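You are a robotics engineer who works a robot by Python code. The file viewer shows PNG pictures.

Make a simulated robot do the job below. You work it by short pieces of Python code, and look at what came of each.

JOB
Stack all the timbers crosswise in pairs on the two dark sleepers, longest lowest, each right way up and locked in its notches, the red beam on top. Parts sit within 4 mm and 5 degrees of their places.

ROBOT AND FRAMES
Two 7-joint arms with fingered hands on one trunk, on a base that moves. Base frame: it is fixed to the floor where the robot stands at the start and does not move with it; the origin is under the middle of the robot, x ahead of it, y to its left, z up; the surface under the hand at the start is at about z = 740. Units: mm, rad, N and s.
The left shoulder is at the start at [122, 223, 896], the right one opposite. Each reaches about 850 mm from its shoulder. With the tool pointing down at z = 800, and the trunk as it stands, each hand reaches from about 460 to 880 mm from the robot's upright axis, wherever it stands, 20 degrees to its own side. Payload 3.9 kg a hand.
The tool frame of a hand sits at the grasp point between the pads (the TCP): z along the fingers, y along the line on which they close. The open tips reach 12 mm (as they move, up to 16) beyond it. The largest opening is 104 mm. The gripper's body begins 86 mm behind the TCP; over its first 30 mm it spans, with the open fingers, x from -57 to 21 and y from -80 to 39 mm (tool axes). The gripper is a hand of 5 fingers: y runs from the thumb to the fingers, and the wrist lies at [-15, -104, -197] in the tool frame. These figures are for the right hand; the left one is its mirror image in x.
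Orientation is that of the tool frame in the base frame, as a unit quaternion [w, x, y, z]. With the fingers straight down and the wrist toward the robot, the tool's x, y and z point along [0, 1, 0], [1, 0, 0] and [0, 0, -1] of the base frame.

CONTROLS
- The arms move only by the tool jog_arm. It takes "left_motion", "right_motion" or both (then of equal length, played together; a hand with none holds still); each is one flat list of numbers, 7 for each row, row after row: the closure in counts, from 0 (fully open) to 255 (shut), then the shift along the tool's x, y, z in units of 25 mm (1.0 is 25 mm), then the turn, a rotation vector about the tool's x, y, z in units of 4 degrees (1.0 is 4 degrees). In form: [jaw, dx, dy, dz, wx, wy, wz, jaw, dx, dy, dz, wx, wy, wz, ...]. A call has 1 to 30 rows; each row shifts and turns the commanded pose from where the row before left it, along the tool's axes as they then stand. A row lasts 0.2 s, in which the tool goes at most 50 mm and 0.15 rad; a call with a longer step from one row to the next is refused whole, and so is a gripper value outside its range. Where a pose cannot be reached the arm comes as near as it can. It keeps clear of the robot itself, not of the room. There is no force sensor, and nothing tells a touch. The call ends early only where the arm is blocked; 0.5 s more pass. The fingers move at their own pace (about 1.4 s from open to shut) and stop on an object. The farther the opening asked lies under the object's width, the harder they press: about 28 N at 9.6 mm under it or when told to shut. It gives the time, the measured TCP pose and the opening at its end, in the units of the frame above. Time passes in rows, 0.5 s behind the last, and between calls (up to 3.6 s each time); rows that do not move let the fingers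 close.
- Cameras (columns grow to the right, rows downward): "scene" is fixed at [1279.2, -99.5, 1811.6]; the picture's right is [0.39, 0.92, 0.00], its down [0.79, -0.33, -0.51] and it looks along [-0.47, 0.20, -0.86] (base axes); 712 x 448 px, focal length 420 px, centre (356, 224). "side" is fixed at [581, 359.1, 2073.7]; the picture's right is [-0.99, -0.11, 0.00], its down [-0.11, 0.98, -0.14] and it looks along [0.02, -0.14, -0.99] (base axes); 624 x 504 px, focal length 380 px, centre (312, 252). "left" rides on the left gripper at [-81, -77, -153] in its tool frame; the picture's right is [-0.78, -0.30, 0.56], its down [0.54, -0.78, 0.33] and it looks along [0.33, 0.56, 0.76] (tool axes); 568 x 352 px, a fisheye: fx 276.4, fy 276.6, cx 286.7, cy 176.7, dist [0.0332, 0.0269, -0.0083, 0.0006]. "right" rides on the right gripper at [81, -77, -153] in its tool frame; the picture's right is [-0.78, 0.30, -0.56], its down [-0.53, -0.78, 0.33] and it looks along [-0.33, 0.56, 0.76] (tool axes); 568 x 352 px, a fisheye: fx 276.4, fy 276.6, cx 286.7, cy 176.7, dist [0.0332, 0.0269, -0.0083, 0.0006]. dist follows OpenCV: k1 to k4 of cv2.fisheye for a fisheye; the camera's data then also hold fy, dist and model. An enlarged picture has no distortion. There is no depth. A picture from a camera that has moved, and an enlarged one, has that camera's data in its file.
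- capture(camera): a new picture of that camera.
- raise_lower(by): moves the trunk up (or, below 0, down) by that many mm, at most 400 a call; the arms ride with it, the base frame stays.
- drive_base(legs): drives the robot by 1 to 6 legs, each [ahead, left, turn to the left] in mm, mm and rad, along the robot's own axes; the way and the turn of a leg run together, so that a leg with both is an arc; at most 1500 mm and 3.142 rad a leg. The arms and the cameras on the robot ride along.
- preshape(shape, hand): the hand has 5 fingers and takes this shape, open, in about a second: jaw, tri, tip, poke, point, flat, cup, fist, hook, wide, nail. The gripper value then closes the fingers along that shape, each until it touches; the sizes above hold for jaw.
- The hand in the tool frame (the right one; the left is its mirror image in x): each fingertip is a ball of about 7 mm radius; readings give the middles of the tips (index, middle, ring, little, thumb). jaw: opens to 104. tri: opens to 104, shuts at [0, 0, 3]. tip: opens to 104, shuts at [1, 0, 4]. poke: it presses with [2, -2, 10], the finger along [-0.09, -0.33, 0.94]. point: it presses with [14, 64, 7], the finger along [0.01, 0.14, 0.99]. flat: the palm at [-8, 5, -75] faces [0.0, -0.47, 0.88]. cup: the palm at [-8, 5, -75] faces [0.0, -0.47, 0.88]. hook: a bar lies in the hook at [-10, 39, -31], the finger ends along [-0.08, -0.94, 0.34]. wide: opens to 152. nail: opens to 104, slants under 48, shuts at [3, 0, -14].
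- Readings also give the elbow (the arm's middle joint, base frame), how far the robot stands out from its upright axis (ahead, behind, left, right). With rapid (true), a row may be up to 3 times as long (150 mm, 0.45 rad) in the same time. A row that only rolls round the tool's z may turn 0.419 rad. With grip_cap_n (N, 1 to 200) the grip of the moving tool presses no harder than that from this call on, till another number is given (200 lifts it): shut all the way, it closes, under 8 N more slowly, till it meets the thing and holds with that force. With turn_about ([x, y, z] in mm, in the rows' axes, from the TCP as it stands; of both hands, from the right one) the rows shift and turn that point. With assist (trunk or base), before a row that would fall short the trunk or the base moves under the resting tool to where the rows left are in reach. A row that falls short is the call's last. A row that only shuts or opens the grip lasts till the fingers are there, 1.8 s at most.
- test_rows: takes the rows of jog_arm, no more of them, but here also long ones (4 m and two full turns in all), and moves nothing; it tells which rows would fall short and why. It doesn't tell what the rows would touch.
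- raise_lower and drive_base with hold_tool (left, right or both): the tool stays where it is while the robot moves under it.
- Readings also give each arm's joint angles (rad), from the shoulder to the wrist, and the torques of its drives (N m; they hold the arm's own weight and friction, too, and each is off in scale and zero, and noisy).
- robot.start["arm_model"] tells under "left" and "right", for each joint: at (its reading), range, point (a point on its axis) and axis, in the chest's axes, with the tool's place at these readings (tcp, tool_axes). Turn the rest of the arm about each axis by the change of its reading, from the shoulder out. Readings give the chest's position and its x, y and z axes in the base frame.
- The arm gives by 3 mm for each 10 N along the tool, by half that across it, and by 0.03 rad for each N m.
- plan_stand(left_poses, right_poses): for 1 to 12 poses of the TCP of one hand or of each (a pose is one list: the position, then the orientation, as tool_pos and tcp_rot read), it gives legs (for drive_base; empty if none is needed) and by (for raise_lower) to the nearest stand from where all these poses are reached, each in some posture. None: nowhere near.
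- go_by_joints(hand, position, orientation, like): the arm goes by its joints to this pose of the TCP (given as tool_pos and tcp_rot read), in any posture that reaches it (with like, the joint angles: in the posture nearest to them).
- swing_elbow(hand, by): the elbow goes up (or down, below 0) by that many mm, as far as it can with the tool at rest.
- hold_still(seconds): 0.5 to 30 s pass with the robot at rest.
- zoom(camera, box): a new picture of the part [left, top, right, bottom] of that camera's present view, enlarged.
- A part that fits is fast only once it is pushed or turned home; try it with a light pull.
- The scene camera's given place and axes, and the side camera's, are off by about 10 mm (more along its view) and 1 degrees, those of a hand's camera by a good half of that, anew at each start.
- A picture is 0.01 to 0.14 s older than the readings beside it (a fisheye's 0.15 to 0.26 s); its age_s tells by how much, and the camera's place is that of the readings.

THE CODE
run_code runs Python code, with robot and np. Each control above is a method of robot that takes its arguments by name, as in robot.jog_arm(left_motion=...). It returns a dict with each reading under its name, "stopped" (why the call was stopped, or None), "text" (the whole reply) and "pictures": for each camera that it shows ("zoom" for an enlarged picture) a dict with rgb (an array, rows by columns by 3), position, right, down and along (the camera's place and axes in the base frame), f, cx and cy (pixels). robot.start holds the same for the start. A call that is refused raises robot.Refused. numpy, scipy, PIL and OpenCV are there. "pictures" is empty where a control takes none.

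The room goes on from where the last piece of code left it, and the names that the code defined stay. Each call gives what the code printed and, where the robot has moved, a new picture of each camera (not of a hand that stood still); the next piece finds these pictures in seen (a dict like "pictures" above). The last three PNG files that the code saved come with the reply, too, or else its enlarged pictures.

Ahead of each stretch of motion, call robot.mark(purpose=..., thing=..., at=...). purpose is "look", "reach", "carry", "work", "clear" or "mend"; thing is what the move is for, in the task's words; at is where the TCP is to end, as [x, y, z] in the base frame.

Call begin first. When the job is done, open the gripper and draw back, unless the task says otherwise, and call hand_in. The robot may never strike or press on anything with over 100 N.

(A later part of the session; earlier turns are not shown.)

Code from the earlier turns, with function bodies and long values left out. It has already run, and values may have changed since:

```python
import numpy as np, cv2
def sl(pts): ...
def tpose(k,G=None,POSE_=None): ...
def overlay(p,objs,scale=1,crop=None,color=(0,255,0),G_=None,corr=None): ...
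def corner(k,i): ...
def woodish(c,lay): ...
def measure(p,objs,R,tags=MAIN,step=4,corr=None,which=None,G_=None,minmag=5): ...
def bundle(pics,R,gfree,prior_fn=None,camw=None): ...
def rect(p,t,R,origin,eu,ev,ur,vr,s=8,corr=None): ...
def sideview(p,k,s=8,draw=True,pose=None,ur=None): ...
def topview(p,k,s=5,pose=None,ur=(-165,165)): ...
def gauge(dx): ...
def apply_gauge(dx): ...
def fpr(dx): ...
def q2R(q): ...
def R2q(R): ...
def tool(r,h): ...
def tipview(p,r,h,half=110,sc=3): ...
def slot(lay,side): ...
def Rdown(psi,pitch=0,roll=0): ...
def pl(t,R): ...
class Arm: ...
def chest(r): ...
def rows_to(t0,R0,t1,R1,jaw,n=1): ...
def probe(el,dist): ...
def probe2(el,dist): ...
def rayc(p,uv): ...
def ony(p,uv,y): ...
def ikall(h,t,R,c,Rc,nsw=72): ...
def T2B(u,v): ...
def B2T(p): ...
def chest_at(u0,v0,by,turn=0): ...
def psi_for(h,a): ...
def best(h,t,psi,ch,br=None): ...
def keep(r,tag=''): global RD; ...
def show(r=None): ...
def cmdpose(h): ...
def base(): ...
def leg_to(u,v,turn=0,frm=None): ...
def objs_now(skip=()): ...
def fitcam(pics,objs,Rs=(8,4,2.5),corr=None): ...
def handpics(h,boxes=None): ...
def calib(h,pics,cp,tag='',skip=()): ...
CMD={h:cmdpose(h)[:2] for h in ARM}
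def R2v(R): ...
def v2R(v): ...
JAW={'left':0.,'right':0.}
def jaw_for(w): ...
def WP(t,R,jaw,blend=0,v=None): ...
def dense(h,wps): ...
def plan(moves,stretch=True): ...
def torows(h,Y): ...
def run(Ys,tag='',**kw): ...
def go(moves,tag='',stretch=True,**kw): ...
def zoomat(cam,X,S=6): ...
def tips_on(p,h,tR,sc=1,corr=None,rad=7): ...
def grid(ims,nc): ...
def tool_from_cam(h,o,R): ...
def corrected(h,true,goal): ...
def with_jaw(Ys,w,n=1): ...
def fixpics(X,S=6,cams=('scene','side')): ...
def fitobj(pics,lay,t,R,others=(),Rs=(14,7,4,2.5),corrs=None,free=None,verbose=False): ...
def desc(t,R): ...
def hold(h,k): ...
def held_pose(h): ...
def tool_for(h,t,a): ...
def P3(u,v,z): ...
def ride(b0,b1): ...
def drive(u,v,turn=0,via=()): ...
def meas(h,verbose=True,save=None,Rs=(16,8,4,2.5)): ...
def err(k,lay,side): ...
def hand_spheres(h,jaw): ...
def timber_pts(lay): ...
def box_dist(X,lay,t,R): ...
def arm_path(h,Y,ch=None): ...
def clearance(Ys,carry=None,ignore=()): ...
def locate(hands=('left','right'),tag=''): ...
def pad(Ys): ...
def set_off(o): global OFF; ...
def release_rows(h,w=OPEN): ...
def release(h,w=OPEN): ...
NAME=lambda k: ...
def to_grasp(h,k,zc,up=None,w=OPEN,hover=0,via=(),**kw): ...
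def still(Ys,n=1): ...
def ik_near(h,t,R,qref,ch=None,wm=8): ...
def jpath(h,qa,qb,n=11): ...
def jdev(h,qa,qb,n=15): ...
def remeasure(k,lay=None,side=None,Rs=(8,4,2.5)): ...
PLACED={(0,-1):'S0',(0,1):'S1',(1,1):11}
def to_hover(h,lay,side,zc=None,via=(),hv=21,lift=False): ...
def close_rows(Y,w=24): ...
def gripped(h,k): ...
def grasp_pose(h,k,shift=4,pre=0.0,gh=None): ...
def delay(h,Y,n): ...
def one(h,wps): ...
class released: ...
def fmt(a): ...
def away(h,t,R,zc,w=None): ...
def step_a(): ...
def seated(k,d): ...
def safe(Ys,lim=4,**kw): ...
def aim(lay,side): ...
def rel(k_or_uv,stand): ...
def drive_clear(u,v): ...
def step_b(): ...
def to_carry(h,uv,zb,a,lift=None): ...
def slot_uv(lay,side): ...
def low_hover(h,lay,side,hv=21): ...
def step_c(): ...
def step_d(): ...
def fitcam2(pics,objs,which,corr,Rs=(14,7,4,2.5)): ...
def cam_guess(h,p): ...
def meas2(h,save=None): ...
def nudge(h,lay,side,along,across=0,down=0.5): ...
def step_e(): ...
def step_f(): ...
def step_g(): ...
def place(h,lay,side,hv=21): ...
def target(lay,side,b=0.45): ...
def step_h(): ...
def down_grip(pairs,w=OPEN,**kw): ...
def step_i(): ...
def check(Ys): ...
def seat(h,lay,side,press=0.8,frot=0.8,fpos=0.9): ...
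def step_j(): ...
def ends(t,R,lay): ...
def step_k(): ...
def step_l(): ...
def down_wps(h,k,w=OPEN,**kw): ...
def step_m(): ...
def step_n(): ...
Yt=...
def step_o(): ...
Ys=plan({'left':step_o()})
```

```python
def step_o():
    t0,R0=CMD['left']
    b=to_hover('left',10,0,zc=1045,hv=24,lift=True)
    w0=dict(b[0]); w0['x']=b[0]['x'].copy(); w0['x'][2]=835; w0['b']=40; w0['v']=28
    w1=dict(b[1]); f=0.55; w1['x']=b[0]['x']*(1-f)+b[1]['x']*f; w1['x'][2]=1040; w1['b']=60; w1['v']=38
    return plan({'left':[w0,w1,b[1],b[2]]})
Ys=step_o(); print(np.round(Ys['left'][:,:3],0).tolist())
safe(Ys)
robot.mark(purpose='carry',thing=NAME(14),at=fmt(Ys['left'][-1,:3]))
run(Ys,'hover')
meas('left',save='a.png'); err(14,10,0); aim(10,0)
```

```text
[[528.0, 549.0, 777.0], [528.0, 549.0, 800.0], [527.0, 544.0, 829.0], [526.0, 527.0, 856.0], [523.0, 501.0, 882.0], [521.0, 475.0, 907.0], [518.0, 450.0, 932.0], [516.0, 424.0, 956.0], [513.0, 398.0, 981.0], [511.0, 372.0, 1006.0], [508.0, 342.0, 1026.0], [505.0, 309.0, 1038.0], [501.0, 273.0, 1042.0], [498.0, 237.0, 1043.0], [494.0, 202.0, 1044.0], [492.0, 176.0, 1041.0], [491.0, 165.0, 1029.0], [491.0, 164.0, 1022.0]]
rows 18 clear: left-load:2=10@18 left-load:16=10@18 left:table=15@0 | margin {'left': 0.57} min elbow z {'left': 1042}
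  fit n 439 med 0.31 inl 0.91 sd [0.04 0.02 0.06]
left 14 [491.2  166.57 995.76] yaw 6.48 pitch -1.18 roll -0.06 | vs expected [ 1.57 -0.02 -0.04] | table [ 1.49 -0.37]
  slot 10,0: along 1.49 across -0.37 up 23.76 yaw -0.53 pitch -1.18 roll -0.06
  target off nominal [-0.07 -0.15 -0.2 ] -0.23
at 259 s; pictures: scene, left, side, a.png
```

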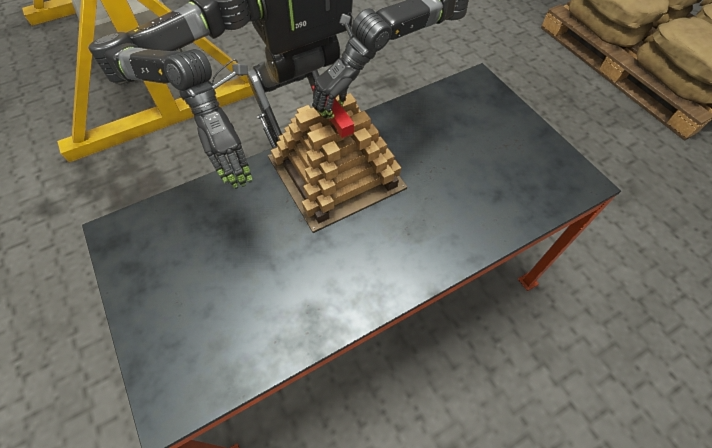

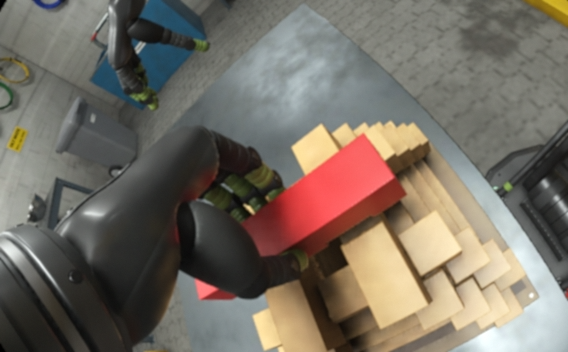

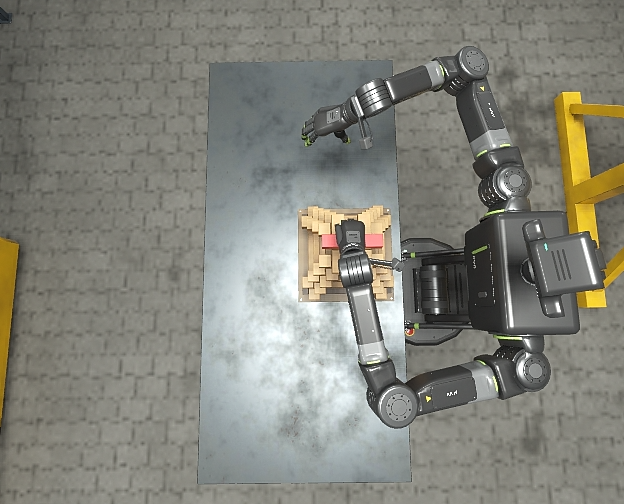

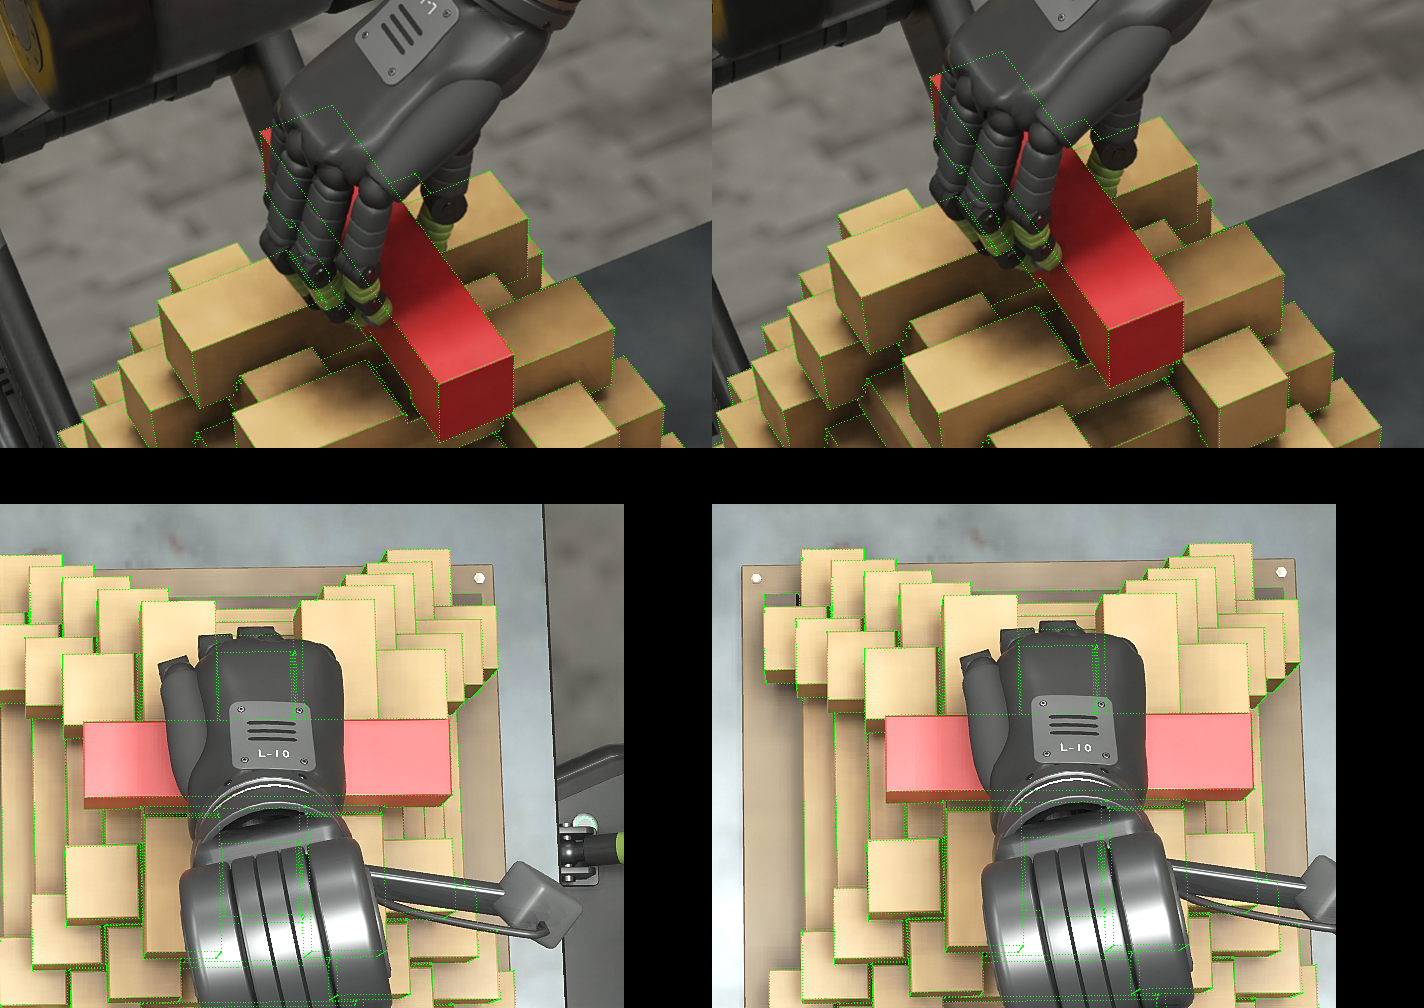

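```python
d=place('left',10,0,hv=17)
print(d)
```

```text
rows 3 clear: left-load:2=3@2 left-load:16=3@2 left:16=19@2 left:2=22@2 | margin {'left': 0.65} min elbow z {'left': 1174}
  fit n 438 med 0.37 inl 0.85 sd [0.04 0.02 0.07]
left 14 [489.67 168.21 989.16] yaw 6.93 pitch -0.12 roll 0.07 | vs expected [0.04 1.61 0.36] | table [0.17 1.44]
  slot 10,0: along 0.17 across 1.44 up 17.16 yaw -0.08 pitch -0.12 roll 0.07
  target off nominal [-0.07 -0.15 -0.2 ] -0.23
rows 4
  fit n 432 med 0.31 inl 0.86 sd [0.05 0.02 0.07]
left 14 [488.59 166.02 972.34] yaw 6.92 pitch -0.13 roll 0.13 | vs expected [-1.05 -0.74  1.34] | table [-1.17 -0.6 ]
  slot 10,0: along -1.17 across -0.60 up 0.34 yaw -0.09 pitch -0.13 roll 0.13
seated True
[-1.17 -0.6   0.34]
at 261 s; pictures: scene, left, side, 1237_zoom.png, 1238_zoom.png, 1239_zoom.png
```

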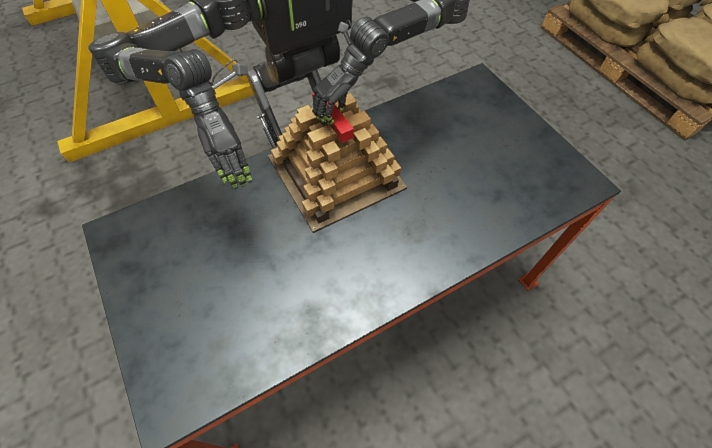

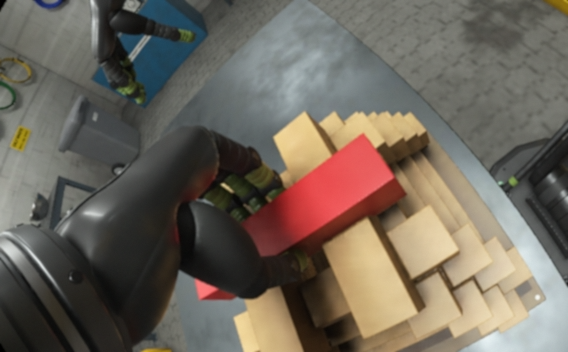

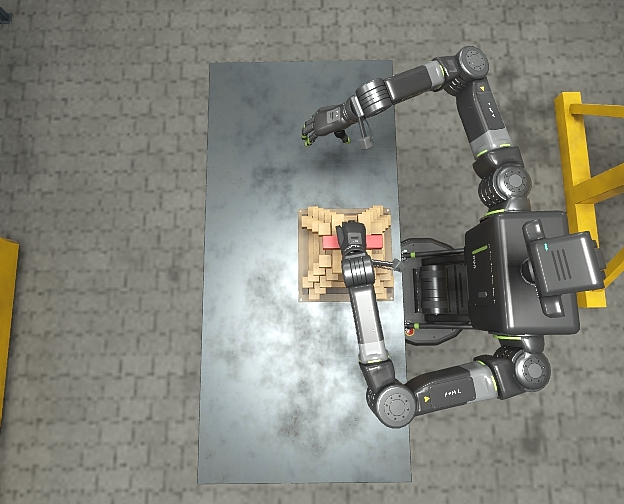

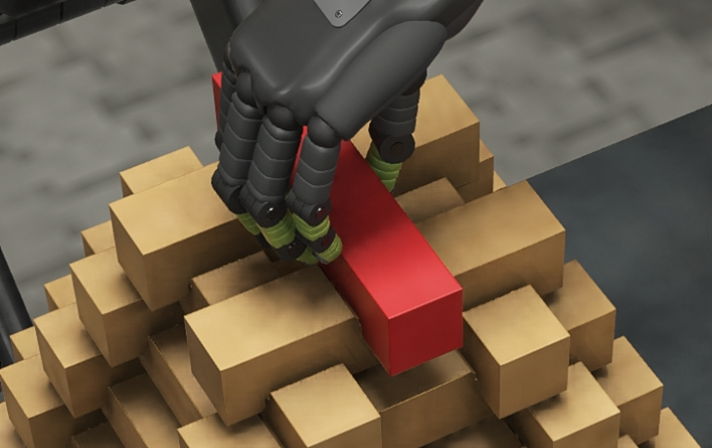

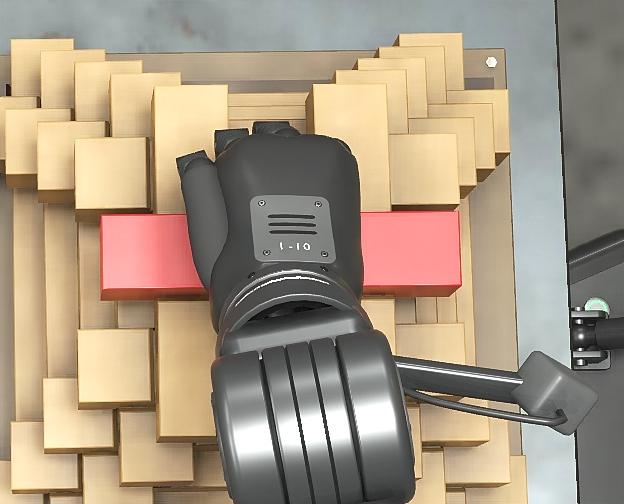

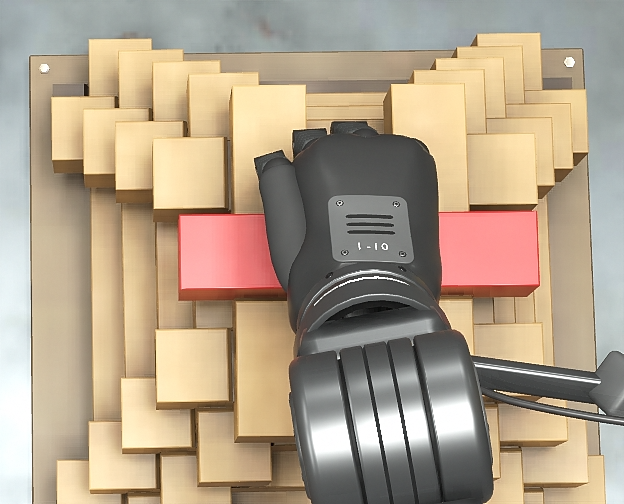

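```python
def step_p():
    t0,R0=CMD['left']
    return plan({'left':[WP(np.r_[t0[:2],1062],R0,JAW['left'],25,v=28),
                         WP(P3(50,270,1062),R0,0,0)]})
with released('left',54):
    Ys=step_p(); print(np.round(Ys['left'],1).tolist()); safe(Ys,lim=0)
release('left',54)
Ys=step_p()
robot.mark(purpose='clear',thing=NAME(14),at=fmt(Ys['left'][-1,:3]))
run(Ys,'clear')
print(PLACED)
```

```text
[[488.6, 162.9, 1007.5, -1.5, 0.0, -0.0, 122.6], [488.6, 162.9, 1032.4, -1.5, 0.0, -0.0, 122.6], [489.3, 174.6, 1059.5, -1.5, 0.0, -0.0, 117.5], [492.0, 216.7, 1062.0, -1.5, 0.0, -0.0, 98.9], [494.8, 259.9, 1062.0, -1.5, 0.0, -0.0, 79.8], [497.5, 303.2, 1062.0, -1.5, 0.0, -0.0, 60.7], [500.3, 346.4, 1062.0, -1.5, 0.0, -0.0, 41.7], [502.8, 386.1, 1062.0, -1.5, 0.0, -0.0, 24.1], [504.7, 415.2, 1062.0, -1.5, 0.0, -0.0, 11.3], [505.9, 433.4, 1062.0, -1.5, 0.0, -0.0, 3.3], [506.3, 440.8, 1062.0, -1.5, 0.0, -0.0, 0.0]]
rows 11 clear: left:16=3@0 left:14=4@0 left:2=4@0 left:4=21@0 left:12=21@0 | margin {'left': 0.6} min elbow z {'left': 1148}
{(0, -1): 'S0', (0, 1): 'S1', (1, 1): 11, (1, -1): 18, (2, -1): 7, (2, 1): 10, (3, -1): 13, (3, 1): 3, (4, 1): 17, (4, -1): 5, (5, 1): 6, (5, -1): 19, (6, -1): 9, (6, 1): 15, (7, 1): 8, (7, -1): 1, (8, -1): 4, (8, 1): 12, (9, 1): 2, (9, -1): 16, (10, 0): 14}
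at 265 s; pictures: scene, left, side
```

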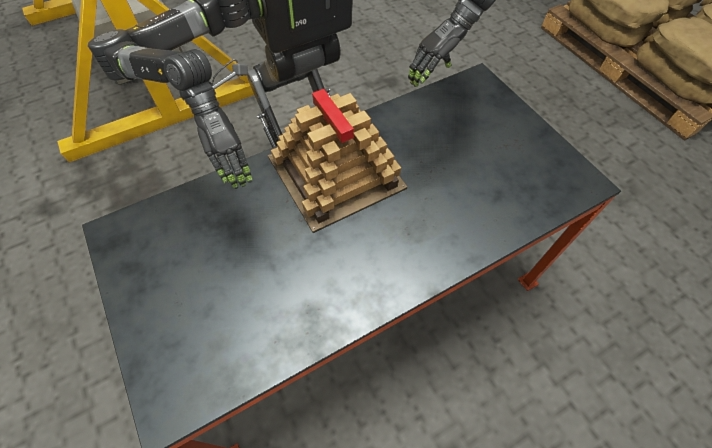

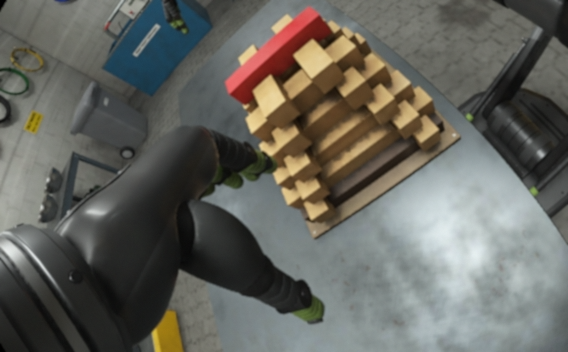

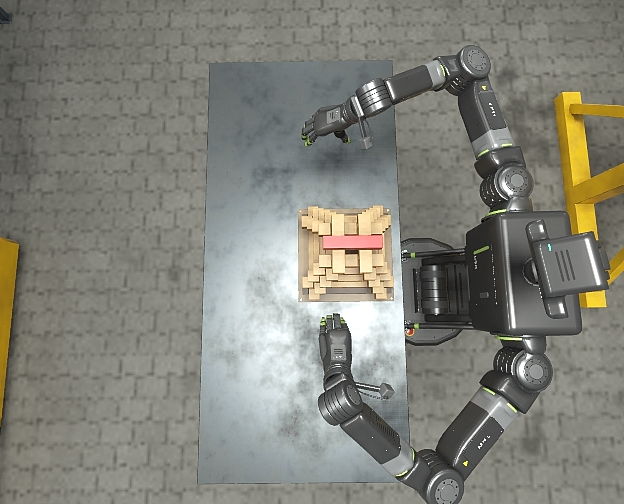

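```python
for (lay,side),k in sorted(PLACED.items(),key=lambda a:a[0]):
    if lay==0: continue
    try: remeasure(k,lay=lay,side=side)
    except Exception as e: print(k,'ERR',e)
from PIL import Image
a=robot.zoom(camera='scene',box=[230,80,470,231])['pictures']['zoom']['rgb']; Image.fromarray(a).resize((1424,896)).save('f1.png')
a=robot.zoom(camera='side',box=[280,200,412,307])['pictures']['zoom']['rgb']; Image.fromarray(a).save('f2.png')
a=robot.zoom(camera='left',box=[190,0,490,250])['pictures']['zoom']['rgb']; Image.fromarray(a).save('f3.png')
```

```text
18 moved [-0.12 -0.02  0.45] 0.73 deg n 171 inl 0.96
  slot 1,-1: along -0.68 across 0.14 up 0.43 yaw 0.12 pitch 0.06 roll 1.07
11 moved [-0.14  0.21 -0.49] 0.08 deg n 415 inl 0.96
  slot 1,1: along -0.06 across 1.11 up -0.79 yaw 0.02 pitch 0.09 roll 0.28
7 moved [ 0.1   0.25 -0.39] 0.14 deg n 347 inl 0.98
  slot 2,-1: along 0.29 across 0.22 up -0.32 yaw 0.06 pitch 0.05 roll 0.04
10 moved [0.1  0.16 0.23] 0.31 deg n 124 inl 0.95
  slot 2,1: along -1.12 across -0.51 up -0.14 yaw -0.14 pitch -0.13 roll -0.32
13 moved [-0.21 -0.22  0.1 ] 0.10 deg n 143 inl 0.89
  slot 3,-1: along 0.23 across 0.42 up 0.48 yaw 0.47 pitch 0.05 roll 0.86
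3 moved [ 0.44  0.01 -0.2 ] 0.17 deg n 290 inl 0.95
  slot 3,1: along -0.05 across 0.49 up -0.09 yaw 0.47 pitch 0.07 roll 0.39
5 moved [0.36 0.12 0.12] 0.13 deg n 293 inl 0.89
  slot 4,-1: along 0.00 across -0.11 up 0.11 yaw -0.05 pitch -0.06 roll 0.11
17 moved [ 0.83  0.16 -0.29] 0.50 deg n 292 inl 0.95
  slot 4,1: along -1.08 across 0.22 up -0.34 yaw 0.10 pitch 0.19 roll 0.39
19 moved [0.24 0.   0.28] 0.49 deg n 185 inl 0.88
  slot 5,-1: along 0.14 across 0.00 up 0.30 yaw 0.46 pitch 0.05 roll 0.67
6 moved [-0.04  0.08 -0.13] 0.09 deg n 348 inl 0.95
  slot 5,1: along -0.11 across 0.11 up 0.03 yaw 0.35 pitch 0.07 roll 0.43
9 moved [0.03 0.03 0.03] 0.09 deg n 313 inl 0.87
  slot 6,-1: along 0.91 across -0.49 up 0.09 yaw -0.15 pitch -0.06 roll 0.03
15 moved [ 0.34 -0.06  0.89] 0.42 deg n 303 inl 0.93
  slot 6,1: along -0.59 across 0.18 up 0.69 yaw 0.31 pitch -0.28 roll 0.38
1 moved [ 0.08 -0.09  0.43] 0.45 deg n 253 inl 0.89
  slot 7,-1: along -0.52 across -0.11 up 0.49 yaw 0.27 pitch 0.05 roll 0.87
8 moved [0.05 0.   0.13] 0.08 deg n 305 inl 0.91
  slot 7,1: along -0.25 across -0.17 up 0.19 yaw 0.59 pitch 0.04 roll 0.29
4 moved [ 0.02 -0.24  0.14] 0.11 deg n 375 inl 0.85
  slot 8,-1: along 0.06 across -0.01 up 0.09 yaw 0.01 pitch -0.08 roll 0.16
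12 moved [ 0.06 -0.35  0.12] 0.31 deg n 388 inl 0.87
  slot 8,1: along 0.02 across -0.43 up 0.13 yaw 0.33 pitch -0.09 roll 0.03
16 moved [-0.07  0.05 -0.05] 0.12 deg n 583 inl 0.84
  slot 9,-1: along -0.37 across 0.72 up -0.03 yaw 0.08 pitch 0.07 roll 0.24
2 moved [-0.35  0.03  0.1 ] 0.26 deg n 475 inl 0.97
  slot 9,1: along -0.67 across 0.52 up 0.17 yaw -0.18 pitch 0.05 roll 0.33
14 moved [-0.1   0.24 -0.06] 0.12 deg n 702 inl 0.87
  slot 10,0: along -1.25 across -0.35 up 0.28 yaw -0.20 pitch -0.08 roll 0.14
at 265 s; pictures: f1.png, f2.png, f3.png
```

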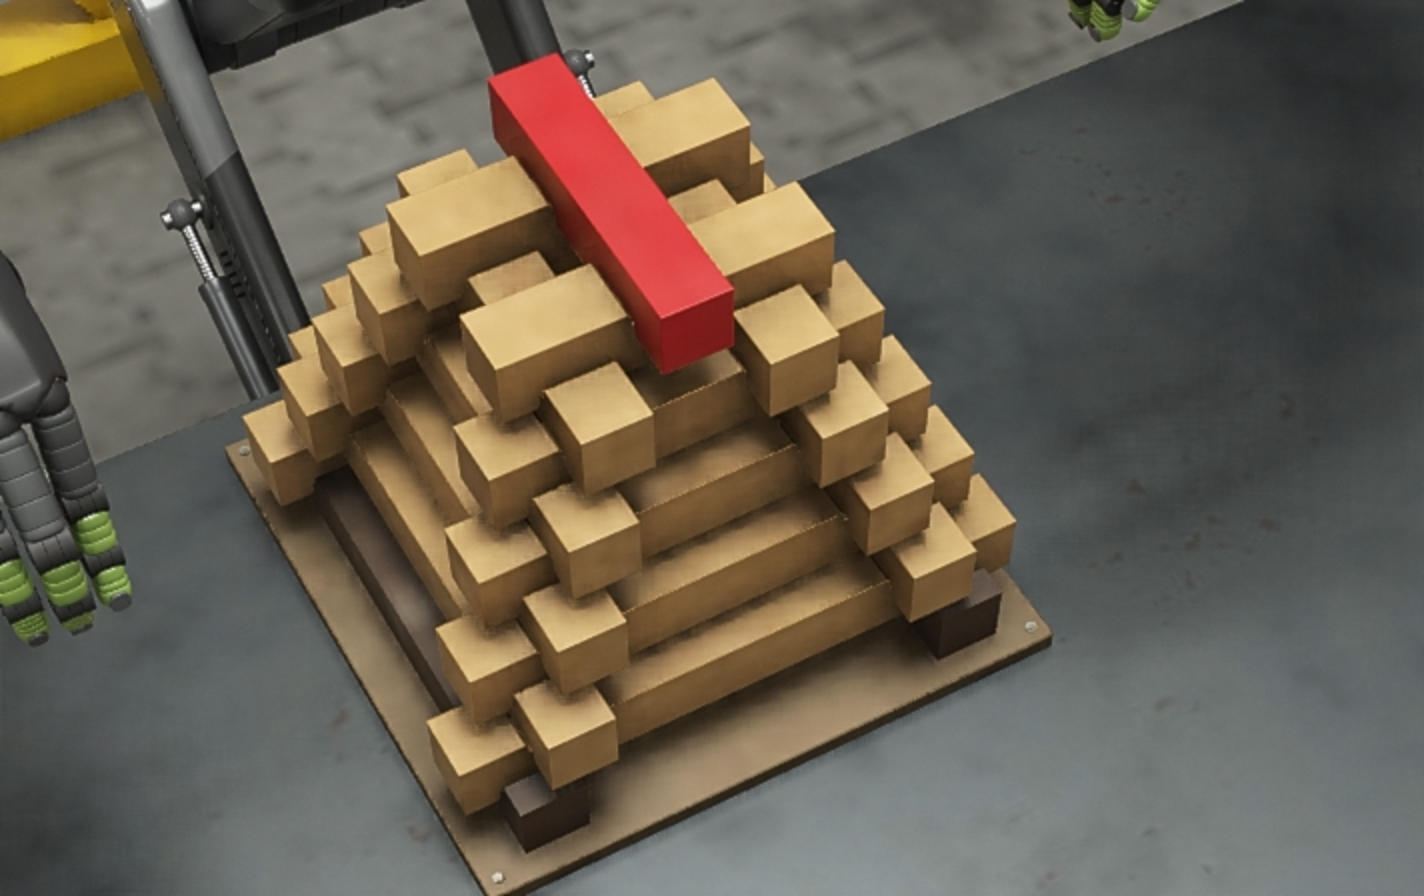

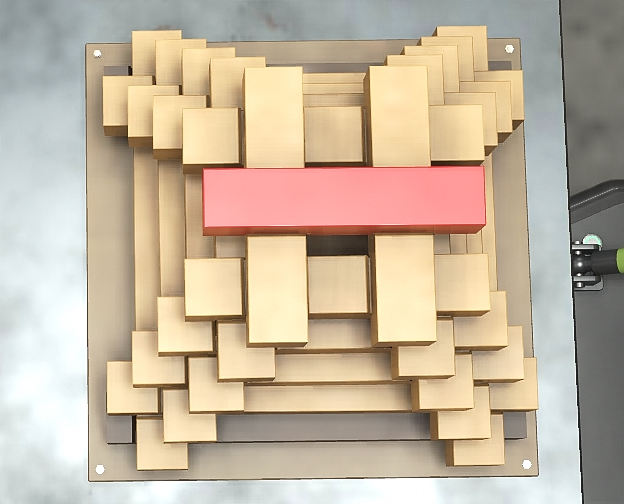

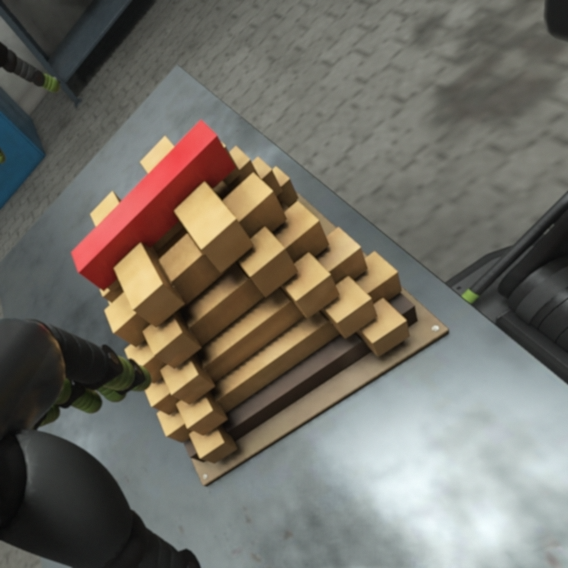

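Request:
hand_in()

```text
Handed in.
```

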